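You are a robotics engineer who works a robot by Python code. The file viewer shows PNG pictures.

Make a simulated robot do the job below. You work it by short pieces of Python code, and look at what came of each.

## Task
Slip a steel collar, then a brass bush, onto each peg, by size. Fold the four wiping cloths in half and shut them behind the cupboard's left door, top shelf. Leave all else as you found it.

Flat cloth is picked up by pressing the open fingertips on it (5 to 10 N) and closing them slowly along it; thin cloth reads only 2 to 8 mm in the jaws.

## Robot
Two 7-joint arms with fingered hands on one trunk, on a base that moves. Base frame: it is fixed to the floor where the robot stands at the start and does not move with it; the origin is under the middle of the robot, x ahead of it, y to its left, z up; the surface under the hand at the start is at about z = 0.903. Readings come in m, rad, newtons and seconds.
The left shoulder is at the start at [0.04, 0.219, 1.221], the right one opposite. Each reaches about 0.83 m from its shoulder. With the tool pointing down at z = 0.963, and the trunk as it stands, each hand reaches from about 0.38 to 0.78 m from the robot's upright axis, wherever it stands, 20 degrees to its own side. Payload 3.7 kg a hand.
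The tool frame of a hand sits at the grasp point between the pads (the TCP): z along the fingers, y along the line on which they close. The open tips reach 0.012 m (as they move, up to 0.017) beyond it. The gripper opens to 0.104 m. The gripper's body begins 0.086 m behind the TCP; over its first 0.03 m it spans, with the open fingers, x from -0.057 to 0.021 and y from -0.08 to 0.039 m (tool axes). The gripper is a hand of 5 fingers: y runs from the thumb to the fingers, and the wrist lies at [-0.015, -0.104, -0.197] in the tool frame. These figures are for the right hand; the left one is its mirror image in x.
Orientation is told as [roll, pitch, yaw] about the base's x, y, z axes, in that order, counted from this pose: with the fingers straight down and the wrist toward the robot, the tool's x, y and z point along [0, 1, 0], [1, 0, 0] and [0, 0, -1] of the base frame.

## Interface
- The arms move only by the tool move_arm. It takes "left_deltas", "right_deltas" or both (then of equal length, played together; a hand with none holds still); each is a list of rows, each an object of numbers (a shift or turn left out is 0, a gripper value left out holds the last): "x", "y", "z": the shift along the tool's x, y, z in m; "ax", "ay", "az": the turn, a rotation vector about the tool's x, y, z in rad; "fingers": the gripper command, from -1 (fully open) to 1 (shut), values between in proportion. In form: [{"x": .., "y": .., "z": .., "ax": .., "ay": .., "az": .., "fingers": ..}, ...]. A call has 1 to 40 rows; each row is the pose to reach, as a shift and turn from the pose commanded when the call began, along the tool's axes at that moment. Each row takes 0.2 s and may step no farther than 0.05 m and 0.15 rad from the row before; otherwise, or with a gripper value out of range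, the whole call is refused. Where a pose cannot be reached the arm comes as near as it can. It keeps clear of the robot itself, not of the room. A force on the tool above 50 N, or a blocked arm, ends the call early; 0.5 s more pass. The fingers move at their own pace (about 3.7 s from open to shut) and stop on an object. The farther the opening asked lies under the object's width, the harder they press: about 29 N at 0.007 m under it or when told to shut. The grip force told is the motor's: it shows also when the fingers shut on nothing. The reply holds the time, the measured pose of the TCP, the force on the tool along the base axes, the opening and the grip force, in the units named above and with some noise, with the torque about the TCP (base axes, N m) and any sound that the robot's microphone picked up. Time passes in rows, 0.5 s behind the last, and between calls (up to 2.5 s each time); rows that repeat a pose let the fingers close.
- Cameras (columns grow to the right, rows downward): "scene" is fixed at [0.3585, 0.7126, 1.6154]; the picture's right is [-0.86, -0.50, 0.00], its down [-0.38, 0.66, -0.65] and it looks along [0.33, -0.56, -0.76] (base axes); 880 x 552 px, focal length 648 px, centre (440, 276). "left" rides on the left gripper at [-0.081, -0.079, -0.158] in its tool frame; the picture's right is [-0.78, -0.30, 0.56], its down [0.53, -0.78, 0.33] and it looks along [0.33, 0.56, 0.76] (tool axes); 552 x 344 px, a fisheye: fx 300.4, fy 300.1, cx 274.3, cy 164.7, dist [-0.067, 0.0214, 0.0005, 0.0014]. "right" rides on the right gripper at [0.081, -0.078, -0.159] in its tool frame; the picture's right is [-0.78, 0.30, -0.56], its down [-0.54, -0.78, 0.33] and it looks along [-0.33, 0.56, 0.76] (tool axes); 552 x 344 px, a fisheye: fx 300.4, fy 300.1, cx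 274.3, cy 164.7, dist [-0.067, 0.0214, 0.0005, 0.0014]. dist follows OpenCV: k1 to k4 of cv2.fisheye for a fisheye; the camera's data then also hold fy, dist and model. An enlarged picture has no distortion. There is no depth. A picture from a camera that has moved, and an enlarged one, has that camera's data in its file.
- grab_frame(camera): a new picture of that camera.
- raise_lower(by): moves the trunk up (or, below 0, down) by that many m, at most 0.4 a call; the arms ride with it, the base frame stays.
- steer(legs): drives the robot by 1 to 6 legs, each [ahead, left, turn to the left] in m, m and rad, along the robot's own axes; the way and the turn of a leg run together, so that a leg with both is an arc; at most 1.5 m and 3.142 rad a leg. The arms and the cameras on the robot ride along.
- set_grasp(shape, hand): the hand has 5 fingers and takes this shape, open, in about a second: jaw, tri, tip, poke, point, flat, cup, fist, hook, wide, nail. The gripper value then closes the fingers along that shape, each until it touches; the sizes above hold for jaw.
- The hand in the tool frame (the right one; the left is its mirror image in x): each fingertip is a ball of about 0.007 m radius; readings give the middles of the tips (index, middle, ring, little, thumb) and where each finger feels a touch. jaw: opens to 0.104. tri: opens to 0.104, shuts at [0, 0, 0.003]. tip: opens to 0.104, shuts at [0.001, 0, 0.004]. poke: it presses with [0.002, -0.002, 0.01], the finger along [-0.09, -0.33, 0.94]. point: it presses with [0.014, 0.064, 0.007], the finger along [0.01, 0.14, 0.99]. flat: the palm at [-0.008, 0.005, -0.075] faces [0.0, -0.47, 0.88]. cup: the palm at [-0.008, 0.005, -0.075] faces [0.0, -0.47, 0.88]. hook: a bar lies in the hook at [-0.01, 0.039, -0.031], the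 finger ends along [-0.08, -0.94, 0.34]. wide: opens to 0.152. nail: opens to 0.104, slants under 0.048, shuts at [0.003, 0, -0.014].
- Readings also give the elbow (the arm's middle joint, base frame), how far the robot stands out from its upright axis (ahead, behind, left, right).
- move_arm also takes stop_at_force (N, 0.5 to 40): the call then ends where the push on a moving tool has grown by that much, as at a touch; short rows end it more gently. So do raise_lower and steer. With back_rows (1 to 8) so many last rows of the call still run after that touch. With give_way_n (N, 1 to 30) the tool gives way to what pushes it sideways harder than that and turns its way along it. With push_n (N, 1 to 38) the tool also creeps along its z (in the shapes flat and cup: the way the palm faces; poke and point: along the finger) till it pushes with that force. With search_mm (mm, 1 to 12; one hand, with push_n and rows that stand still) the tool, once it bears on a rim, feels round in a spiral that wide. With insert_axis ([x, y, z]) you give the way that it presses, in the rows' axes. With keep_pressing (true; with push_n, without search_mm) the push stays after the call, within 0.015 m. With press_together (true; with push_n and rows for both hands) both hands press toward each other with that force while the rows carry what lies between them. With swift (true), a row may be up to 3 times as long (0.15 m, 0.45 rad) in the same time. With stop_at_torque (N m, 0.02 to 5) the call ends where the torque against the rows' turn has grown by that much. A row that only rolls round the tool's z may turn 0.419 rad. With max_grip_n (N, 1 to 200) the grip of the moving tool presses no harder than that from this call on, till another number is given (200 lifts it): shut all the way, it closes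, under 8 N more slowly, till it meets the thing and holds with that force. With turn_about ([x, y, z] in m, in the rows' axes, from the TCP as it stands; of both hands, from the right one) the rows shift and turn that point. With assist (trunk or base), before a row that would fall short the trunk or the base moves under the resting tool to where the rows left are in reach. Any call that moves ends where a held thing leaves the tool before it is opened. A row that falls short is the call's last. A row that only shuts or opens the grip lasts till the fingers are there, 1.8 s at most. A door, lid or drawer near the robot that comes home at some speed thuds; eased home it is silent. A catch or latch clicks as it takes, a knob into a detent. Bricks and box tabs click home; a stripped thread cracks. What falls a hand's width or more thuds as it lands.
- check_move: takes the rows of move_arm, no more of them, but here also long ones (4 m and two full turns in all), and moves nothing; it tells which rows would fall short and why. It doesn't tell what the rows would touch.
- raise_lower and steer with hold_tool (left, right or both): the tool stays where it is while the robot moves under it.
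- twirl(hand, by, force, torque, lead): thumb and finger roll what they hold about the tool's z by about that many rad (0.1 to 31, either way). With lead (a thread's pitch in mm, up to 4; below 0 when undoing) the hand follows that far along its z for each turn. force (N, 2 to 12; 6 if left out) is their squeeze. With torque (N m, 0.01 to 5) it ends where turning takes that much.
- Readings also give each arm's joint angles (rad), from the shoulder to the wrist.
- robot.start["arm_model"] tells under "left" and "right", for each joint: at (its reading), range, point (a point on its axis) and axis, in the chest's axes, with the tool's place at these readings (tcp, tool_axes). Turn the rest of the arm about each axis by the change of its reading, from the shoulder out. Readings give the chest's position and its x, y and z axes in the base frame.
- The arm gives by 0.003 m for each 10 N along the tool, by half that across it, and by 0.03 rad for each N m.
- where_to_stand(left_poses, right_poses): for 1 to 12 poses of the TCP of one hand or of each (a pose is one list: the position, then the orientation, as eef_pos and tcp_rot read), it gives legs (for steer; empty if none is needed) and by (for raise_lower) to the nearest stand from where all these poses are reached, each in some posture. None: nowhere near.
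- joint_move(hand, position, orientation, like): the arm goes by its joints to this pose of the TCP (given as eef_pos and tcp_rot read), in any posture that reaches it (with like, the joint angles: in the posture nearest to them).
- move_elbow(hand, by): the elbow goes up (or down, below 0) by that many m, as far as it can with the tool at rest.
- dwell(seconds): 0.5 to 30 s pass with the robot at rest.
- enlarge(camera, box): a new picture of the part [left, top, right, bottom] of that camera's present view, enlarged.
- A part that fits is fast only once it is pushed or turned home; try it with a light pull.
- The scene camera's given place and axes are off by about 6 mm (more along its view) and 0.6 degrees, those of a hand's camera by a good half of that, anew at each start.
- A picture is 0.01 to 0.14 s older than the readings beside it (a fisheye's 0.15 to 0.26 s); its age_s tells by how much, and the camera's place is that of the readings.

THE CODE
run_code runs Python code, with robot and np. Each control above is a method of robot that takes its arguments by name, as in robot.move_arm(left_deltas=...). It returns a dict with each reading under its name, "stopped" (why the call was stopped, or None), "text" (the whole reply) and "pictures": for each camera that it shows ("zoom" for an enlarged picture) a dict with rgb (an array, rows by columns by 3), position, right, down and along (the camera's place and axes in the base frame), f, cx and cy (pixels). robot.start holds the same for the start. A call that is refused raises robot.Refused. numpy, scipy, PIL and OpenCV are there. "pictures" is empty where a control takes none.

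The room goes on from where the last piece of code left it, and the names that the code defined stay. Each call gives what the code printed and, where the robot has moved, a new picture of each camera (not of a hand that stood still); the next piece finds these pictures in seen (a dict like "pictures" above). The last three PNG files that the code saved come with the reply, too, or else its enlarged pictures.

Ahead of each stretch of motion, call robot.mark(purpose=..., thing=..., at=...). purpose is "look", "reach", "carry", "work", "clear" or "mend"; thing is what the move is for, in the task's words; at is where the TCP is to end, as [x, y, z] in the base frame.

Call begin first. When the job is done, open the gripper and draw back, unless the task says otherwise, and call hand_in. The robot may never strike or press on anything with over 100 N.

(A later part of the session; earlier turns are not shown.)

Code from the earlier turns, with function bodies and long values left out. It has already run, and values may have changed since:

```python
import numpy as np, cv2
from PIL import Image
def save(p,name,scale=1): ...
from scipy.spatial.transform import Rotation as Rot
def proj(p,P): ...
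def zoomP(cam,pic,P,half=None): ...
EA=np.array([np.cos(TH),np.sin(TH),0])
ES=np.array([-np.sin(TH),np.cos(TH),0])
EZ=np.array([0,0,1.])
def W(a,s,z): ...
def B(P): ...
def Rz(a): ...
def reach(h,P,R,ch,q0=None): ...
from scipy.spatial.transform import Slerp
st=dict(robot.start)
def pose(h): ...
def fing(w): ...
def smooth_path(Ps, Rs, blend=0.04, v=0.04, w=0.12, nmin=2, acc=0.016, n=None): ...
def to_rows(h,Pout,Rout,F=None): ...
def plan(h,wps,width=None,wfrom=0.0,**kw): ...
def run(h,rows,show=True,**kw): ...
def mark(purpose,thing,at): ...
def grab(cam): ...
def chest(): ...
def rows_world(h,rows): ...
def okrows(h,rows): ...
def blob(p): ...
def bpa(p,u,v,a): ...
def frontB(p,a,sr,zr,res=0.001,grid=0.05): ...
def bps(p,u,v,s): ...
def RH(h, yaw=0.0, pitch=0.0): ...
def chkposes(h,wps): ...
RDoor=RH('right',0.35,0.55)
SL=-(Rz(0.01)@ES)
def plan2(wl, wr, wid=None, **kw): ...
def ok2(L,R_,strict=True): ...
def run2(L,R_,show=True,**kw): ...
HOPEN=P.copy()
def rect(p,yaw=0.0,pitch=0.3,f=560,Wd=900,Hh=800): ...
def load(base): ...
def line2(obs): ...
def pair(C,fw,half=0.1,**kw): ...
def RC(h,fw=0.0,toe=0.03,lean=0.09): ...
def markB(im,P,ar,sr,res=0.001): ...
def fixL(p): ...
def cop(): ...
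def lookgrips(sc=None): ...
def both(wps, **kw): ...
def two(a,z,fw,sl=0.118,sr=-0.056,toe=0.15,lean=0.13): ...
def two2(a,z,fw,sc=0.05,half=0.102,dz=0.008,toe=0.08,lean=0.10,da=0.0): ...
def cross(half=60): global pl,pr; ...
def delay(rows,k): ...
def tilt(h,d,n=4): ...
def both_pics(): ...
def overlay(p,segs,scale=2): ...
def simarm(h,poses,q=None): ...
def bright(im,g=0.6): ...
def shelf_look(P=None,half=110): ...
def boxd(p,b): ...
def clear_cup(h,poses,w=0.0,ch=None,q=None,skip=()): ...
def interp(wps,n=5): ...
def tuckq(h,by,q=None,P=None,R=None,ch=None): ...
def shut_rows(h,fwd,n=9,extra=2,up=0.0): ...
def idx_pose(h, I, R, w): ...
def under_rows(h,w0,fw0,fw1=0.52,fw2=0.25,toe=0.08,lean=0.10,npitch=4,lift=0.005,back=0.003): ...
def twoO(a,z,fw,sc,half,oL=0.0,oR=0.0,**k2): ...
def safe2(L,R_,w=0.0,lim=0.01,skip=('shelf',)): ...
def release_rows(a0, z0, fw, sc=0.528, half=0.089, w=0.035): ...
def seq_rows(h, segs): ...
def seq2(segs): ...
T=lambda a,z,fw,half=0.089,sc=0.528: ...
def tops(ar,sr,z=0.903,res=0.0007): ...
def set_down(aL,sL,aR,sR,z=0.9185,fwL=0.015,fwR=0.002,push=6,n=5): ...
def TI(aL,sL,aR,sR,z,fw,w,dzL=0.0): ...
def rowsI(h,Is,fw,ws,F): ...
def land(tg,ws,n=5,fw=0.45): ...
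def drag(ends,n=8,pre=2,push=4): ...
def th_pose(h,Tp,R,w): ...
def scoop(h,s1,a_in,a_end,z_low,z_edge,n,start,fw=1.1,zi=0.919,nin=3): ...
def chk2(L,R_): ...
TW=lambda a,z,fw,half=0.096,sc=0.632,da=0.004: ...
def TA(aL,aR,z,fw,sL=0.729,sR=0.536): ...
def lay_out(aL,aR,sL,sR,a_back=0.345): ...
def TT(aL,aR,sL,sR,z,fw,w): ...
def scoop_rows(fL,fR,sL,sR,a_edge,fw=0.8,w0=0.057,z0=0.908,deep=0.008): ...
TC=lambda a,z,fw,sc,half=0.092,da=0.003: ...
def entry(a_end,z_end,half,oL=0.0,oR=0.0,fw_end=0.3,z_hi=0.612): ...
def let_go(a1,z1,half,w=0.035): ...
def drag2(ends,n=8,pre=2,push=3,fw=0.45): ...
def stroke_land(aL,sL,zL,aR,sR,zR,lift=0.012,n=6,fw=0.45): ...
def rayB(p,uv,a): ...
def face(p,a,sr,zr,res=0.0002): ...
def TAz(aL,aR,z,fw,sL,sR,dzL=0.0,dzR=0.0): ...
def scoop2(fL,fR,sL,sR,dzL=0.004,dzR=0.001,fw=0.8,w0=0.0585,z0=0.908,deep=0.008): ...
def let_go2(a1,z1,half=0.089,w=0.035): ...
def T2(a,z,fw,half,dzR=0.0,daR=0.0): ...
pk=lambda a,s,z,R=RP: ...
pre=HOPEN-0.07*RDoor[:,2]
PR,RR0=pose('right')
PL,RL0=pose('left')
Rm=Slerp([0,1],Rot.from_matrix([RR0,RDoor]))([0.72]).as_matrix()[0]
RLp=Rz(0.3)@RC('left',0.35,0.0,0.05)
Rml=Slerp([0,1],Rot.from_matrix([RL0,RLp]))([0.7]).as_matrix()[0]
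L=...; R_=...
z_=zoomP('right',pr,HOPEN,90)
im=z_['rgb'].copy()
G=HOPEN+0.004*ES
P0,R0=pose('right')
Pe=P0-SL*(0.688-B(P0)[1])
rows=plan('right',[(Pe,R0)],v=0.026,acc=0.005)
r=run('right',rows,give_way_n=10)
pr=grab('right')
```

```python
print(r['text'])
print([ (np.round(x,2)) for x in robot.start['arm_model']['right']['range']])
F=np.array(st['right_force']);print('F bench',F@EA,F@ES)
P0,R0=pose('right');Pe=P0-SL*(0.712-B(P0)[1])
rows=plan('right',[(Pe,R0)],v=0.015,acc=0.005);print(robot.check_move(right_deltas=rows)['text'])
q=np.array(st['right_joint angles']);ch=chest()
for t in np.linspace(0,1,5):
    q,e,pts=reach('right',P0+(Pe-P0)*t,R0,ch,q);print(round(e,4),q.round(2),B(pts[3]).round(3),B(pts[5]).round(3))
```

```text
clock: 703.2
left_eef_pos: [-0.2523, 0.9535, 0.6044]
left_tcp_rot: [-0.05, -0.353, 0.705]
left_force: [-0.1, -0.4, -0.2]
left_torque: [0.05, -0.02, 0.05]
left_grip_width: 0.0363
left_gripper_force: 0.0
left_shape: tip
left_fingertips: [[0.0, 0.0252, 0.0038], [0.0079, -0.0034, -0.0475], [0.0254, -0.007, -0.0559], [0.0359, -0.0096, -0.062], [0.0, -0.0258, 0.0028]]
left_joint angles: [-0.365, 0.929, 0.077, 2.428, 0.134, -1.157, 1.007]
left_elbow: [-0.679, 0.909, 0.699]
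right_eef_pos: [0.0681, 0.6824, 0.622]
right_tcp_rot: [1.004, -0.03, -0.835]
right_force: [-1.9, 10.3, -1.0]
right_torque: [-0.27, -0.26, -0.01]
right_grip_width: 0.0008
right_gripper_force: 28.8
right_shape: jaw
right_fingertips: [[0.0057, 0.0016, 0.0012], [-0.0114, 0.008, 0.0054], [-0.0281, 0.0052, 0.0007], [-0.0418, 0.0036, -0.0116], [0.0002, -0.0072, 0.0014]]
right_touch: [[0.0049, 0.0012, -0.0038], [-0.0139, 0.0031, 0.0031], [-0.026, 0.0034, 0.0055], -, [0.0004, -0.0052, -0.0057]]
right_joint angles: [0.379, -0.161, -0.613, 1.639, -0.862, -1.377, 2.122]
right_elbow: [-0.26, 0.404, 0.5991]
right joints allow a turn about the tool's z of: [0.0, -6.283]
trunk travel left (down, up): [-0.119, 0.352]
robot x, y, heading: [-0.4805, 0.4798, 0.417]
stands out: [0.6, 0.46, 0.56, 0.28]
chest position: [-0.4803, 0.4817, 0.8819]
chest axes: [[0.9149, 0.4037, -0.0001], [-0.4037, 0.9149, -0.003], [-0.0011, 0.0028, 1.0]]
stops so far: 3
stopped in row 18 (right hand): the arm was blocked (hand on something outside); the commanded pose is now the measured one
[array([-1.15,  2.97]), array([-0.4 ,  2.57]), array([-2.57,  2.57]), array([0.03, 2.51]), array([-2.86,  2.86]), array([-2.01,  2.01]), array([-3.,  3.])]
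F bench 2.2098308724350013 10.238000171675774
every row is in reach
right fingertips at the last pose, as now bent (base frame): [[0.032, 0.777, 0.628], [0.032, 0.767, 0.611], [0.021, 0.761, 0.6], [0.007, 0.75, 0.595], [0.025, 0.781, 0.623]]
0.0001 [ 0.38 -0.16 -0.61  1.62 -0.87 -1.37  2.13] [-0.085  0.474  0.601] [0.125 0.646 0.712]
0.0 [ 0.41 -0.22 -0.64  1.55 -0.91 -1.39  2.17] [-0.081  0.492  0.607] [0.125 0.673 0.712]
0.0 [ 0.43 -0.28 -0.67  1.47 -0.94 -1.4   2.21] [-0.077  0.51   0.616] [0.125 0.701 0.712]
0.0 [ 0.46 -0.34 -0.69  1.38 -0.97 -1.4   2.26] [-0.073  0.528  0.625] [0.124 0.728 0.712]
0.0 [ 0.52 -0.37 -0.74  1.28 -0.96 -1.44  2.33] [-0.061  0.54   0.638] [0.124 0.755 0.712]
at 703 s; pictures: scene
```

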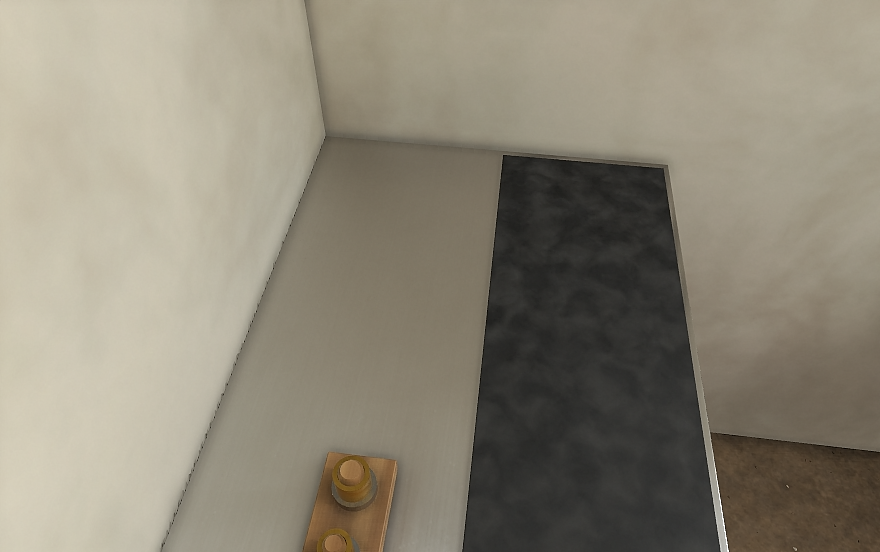

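```python
mark('work',"cupboard's left door",W(0.324,0.708,0.622))
P0,R0=pose('right');Pe=P0-SL*(0.722-B(P0)[1])
n=24;rows=to_rows('right',[P0+(Pe-P0)*k/n for k in range(1,n+1)],[R0]*n);okrows('right',rows)
r=run('right',rows,stop_at_force=34)
F=np.array(st['right_force']);print('F bench',F@EA,F@ES)
pr=grab('right');z_=zoomP('right',pr,W(0.36,0.75,0.63),110);save(z_,'z2.png')
```

```text
t 708.5 stopped: None | base [-0.2589  0.6272  0.02  ] chest z 0.8819
  right B [0.3262 0.7089 0.6203] rpy [ 0.991 -0.03  -1.252] F [6.4, -7.9, -2.9] w 0.0 gf 29.7 elb [0.034 0.478 0.695]
  > right_touch: [[0.007, 0.0098, -0.0164], [-0.0109, 0.0055, 0.001], [-0.0265, 0.0072, 0.0024], -, [-0.0014, 0.0003, -0.0051]]
  > right joints allow a turn about the tool's z of: [0.698, -5.411]
  > stops so far: 3
F bench 2.867193320338815 -9.754445266841396
at 708 s; pictures: scene, right, z2.png
```

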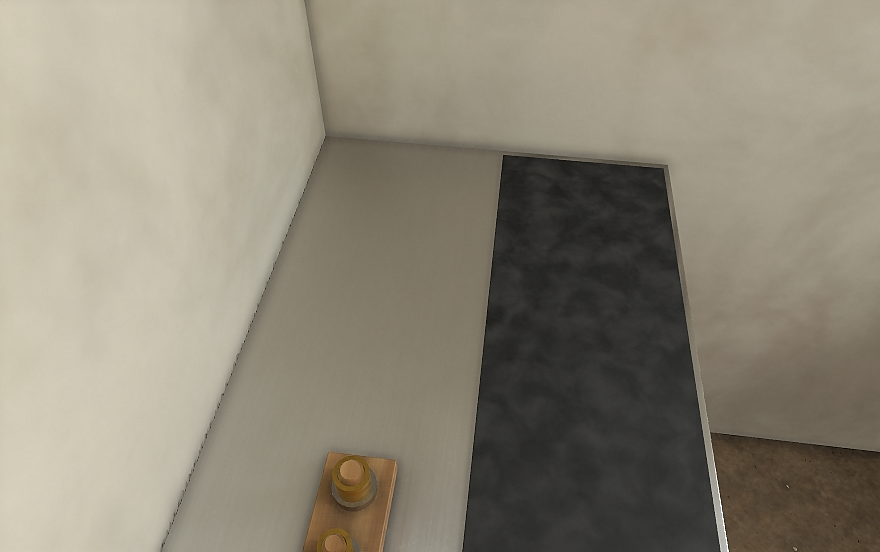

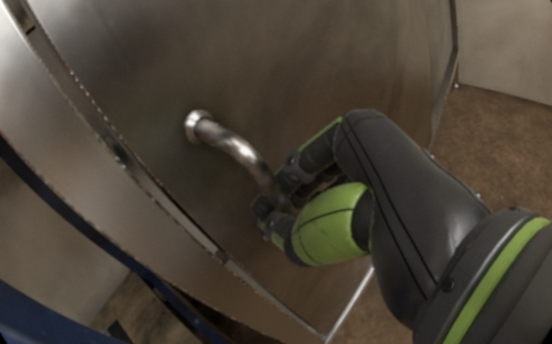

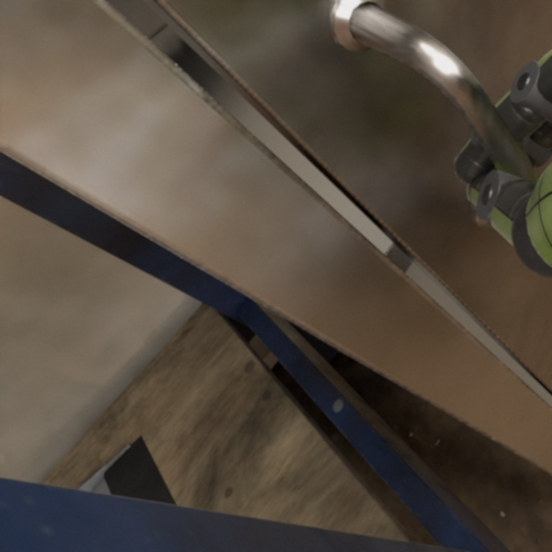

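```python
print(st['right_joint angles']);print(r['text'].split('\n')[-3:])
print('mount',B(bpa(pr,196,126,0.364)).round(4))
Image.fromarray(face(z_,0.364,(0.66,0.82),(0.52,0.72),0.00025)).save('z2.png')
P0,R0=pose('right')
rows=to_rows('right',[P0-SL*0.004*k for k in range(1,8)],[R0]*7);print(robot.check_move(right_deltas=rows)['text'])
```

```text
[0.908, -0.147, -1.29, 1.267, -0.323, -1.749, 2.705]
['chest position: [-0.479, 0.4801, 0.8819]', 'chest axes: [[0.9157, 0.4019, -0.0008], [-0.4019, 0.9157, -0.0011], [0.0003, 0.0013, 1.0]]', 'stops so far: 3']
mount [0.364  0.6996 0.6846]
every row is in reach
right fingertips at the last pose, as now bent (base frame): [[0.02, 0.81, 0.628], [0.017, 0.804, 0.614], [0.01, 0.79, 0.601], [-0.01, 0.786, 0.595], [0.011, 0.81, 0.623]]
at 708 s; pictures: scene, z2.png
```

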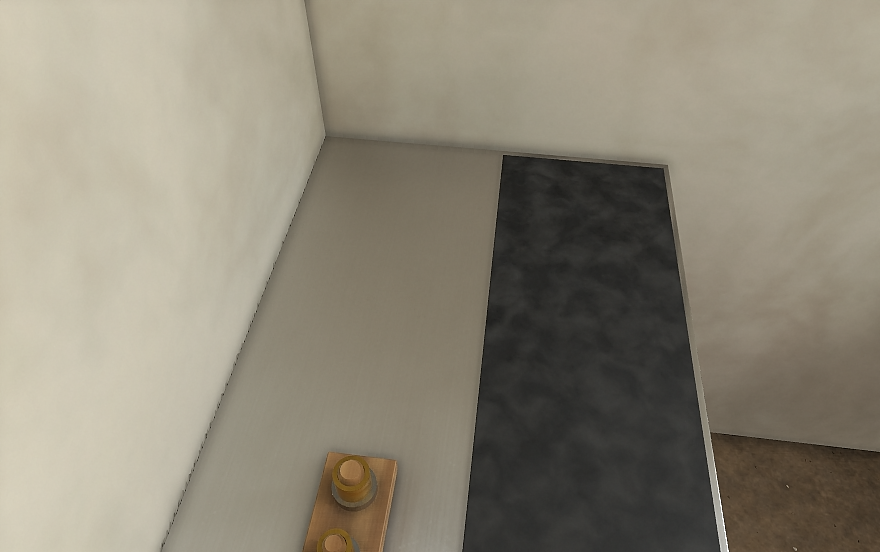

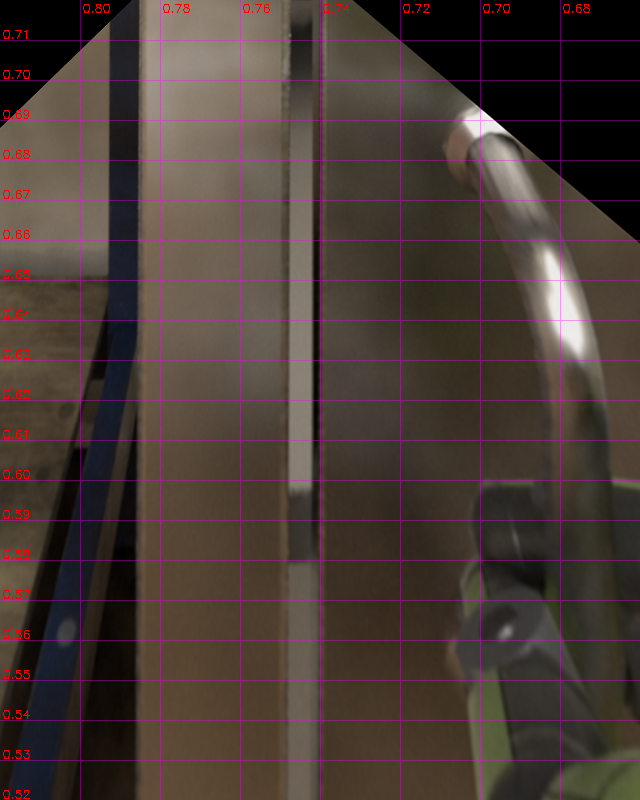

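```python
mark('work',"cupboard's left door",W(0.326,0.719,0.62))
P0,R0=pose('right')
rows=to_rows('right',[P0-SL*0.0035*k for k in range(1,9)],[R0]*8)
r=run('right',rows,stop_at_force=11)
F=np.array(st['right_force']);print('F bench',F@EA,F@ES)
pr=grab('right');z_=zoomP('right',pr,W(0.36,0.735,0.64),110)
Image.fromarray(face(z_,0.364,(0.66,0.82),(0.52,0.72),0.00025)).save('z2.png')
```

```text
t 710.1 stopped: stopped in row 5 (right hand): the force on the tool changed by as much as was asked; the commanded pose now lies on the row's line, as far along as the tool got | base [-0.2589  0.6275  0.022 ] chest z 0.8821
  right B [0.3292 0.7142 0.6208] rpy [ 0.993 -0.033 -1.256] F [6.1, -0.5, 0.0] w 0.0 gf 29.0 elb [0.046 0.48  0.714]
  > right_touch: [[0.0063, 0.0115, -0.0189], -, [-0.0285, 0.0099, 0.0021], -, -]
  > right joints allow a turn about the tool's z of: [0.524, -6.283]
  > heard: thud
  > stops so far: 3
  > stopped in row 5 (right hand): the force on the tool changed by as much as was asked; the commanded pose now lies on the row's line, as far along as the tool got
F bench 5.437874948210893 -2.808828233911853
at 710 s; pictures: scene, right, z2.png
```

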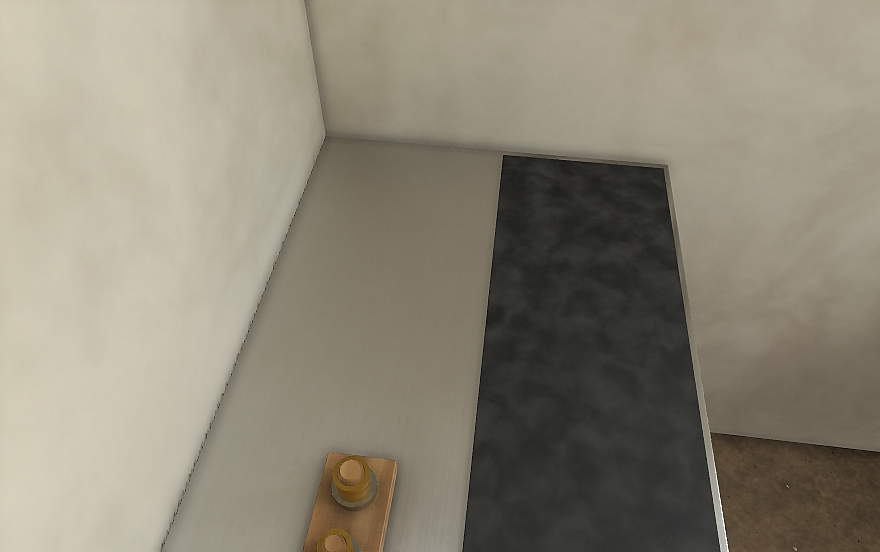

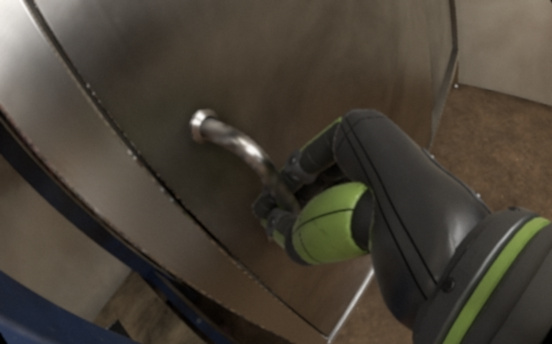

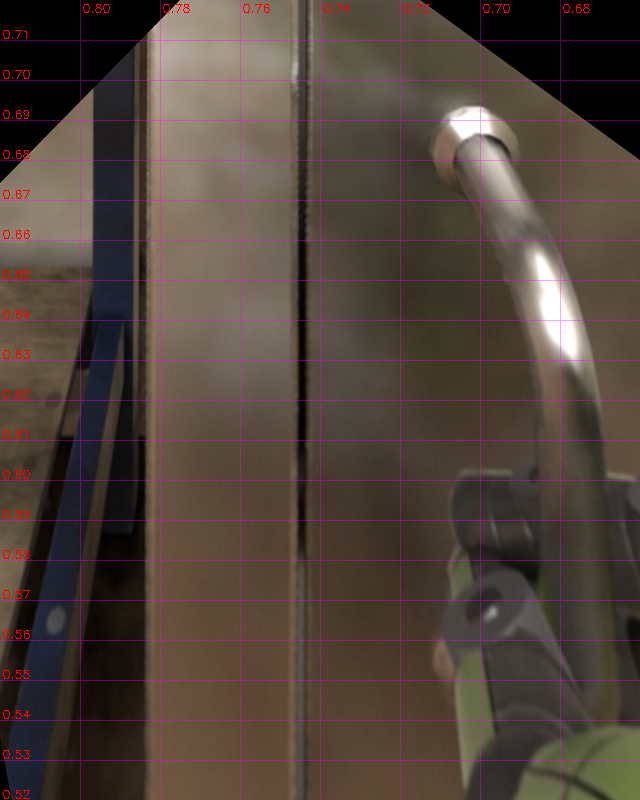

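```python
P0,R0=pose('right');y=R0[:,1];z=R0[:,2]
Pe=P0+0.008*y-0.085*z
mark('clear',"cupboard's left door",Pe+W(-0.04,-0.08,0))
Ps=[P0+0.001*y,P0+0.005*y-0.001*z,P0+0.008*y-0.002*z]
Po,Ro,ss,c=smooth_path([Ps[-1],P0+0.008*y-0.06*z,Pe+W(-0.04,-0.08,0)],[R0,R0,R0],v=0.028,acc=0.008,blend=0.025)
rows=[dict(fingers=fing(0.055))]+to_rows('right',Ps+list(Po),[R0]*(3+len(Po)),[fing(0.055)]*(3+len(Po)))
okrows('right',rows);r=run('right',rows)
pr=grab('right');z_=zoomP('right',pr,W(0.36,0.735,0.66),75)
Image.fromarray(face(z_,0.364,(0.66,0.82),(0.55,0.75),0.00025)).save('z2.png')
save(dict(pr,rgb=np.array(Image.fromarray(pr['rgb']).resize((1104,688),Image.LANCZOS))),'z1.png')
```

```text
t 715.2 stopped: None | base [-0.2589  0.6272  0.02  ] chest z 0.8815
  right B [0.2207 0.6053 0.6673] rpy [ 0.998 -0.023 -1.255] F [0.2, -0.2, -0.9] w 0.0554 gf 0.0 elb [-0.034  0.4    0.62 ]
  > right joints allow a turn about the tool's z of: [0.349, -3.665]
  > stops so far: 3
at 715 s; pictures: scene, right, z2.png, z1.png
```

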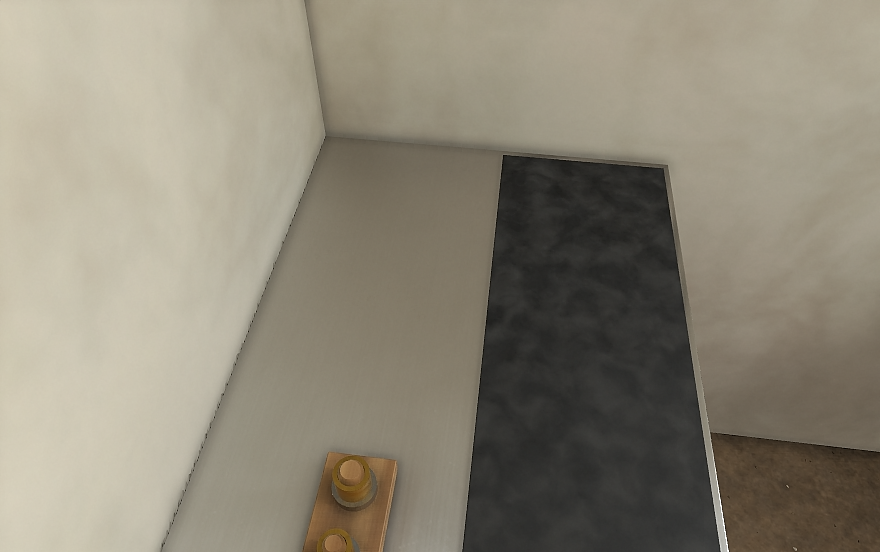

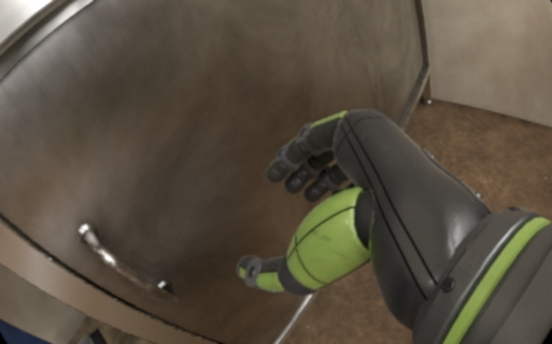

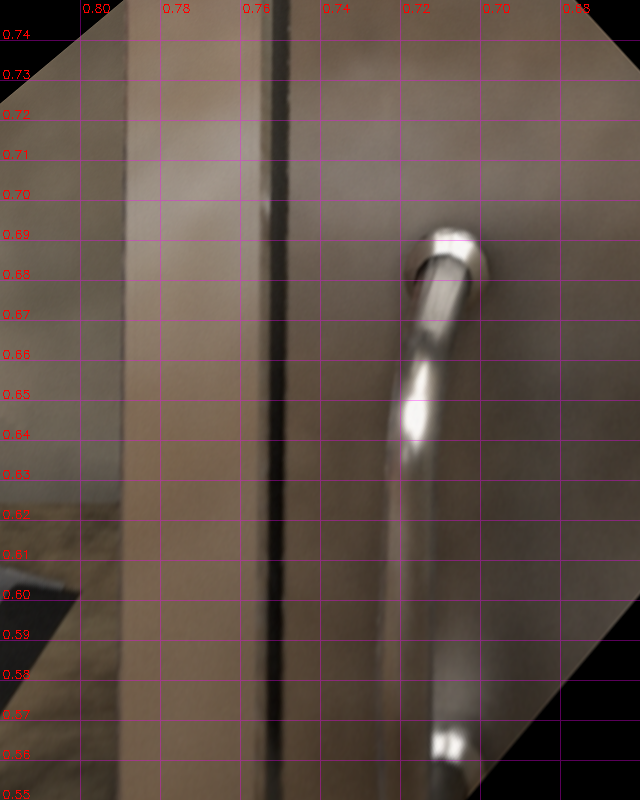

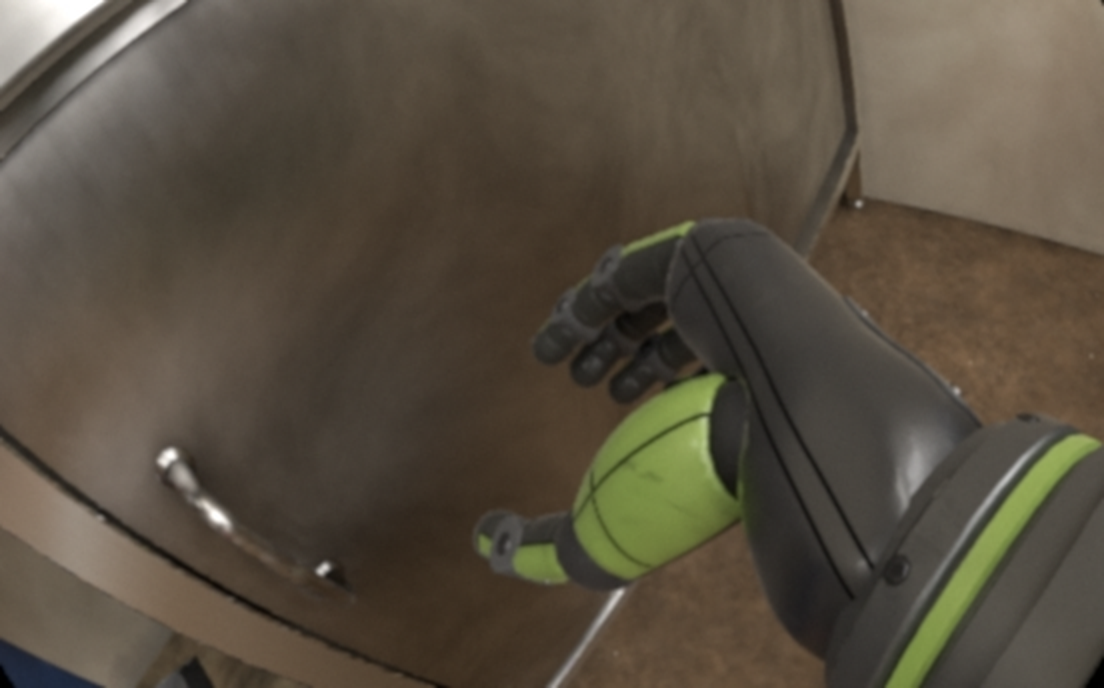

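```python
PR,RR0=pose('right');PL,RL0=pose('left')
mark('clear',"cupboard's left door",W(0.185,0.52,0.665))
L,R_=seq2([([((PL+W(-0.005,0,-0.01),RL0),(W(0.185,0.52,0.665),RR0))],dict(n=9),0.104)])
for q in L+R_: q['fingers']=-1.0
ok2(L,R_);run2(L,R_)
pr=grab('right');z_=zoomP('right',pr,W(0.37,-0.15,0.55),110);save(z_,'z2.png')
ps=grab('scene');z_=zoomP('scene',ps,W(0.73,0.27,0.94),75);save(z_,'z3.png')
```

```text
t 717.4 stopped: None | base [-0.2589  0.6272  0.02  ] chest z 0.8825
  left B [0.1307 0.9742 0.5958] rpy [-0.052 -0.354  0.308] F [0.0, -0.4, 0.0] w 0.1041 gf 0.1 elb [-0.283  1.095  0.696]
  right B [0.1845 0.5204 0.6656] rpy [ 0.995 -0.028 -1.257] F [0.3, 0.0, -0.9] w 0.0959 gf 0.1 elb [-0.111  0.35   0.588]
  > left joints allow a turn about the tool's z of: [0.873, -1.571]
  > right joints allow a turn about the tool's z of: [0.524, -3.316]
  > stops so far: 3
at 719 s; pictures: scene, right, left, z2.png, z3.png
```

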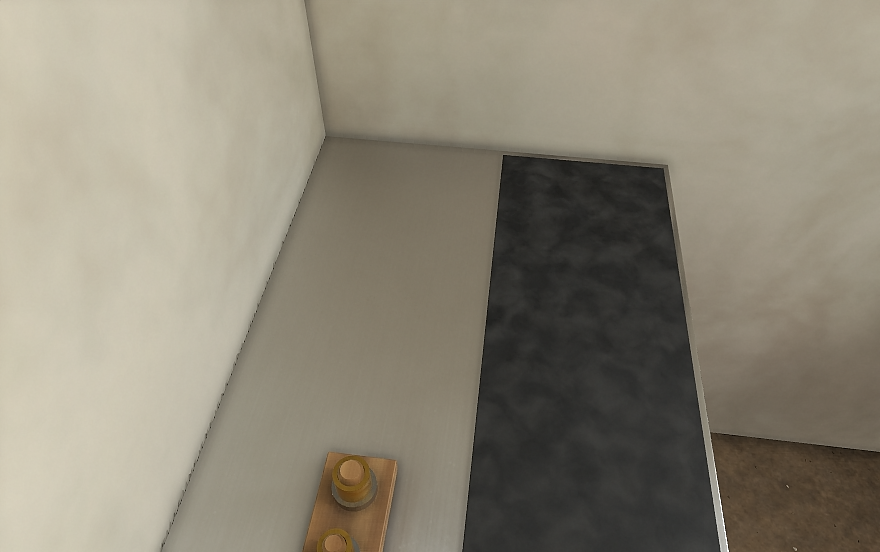

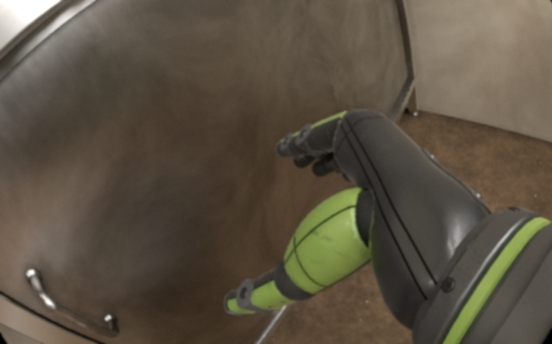

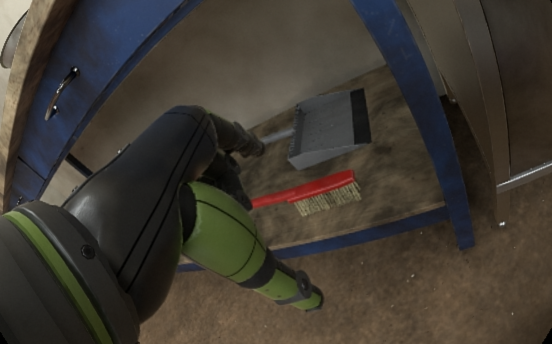

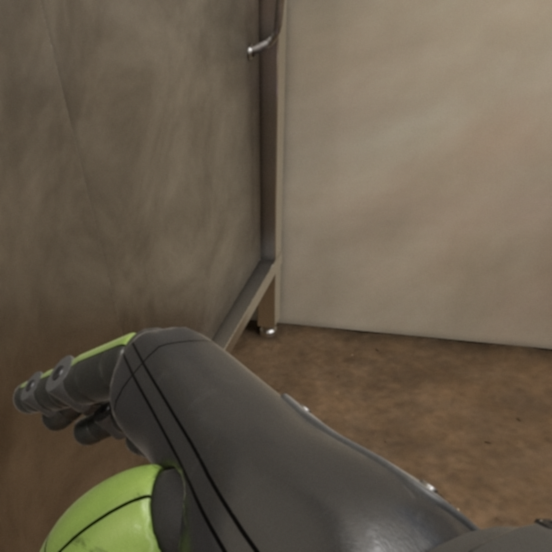

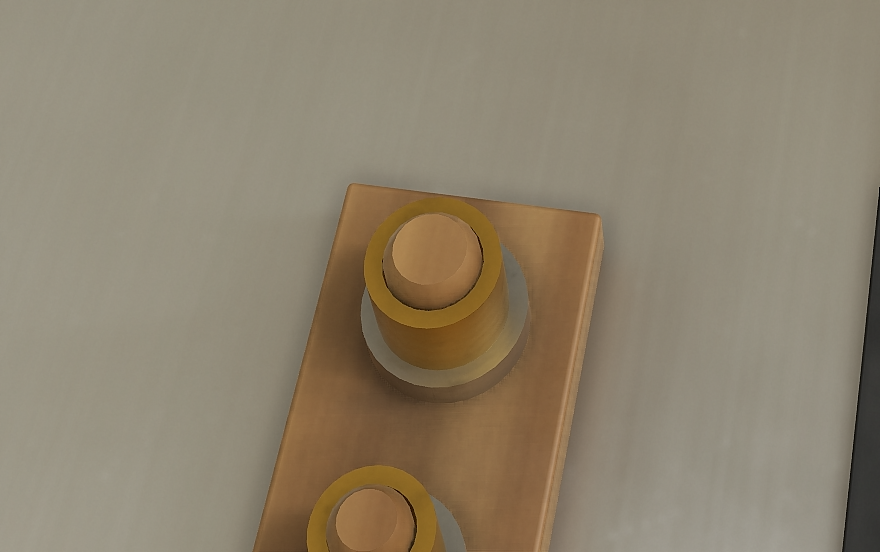

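Request:
hand_in()

```text
Handed in.
```

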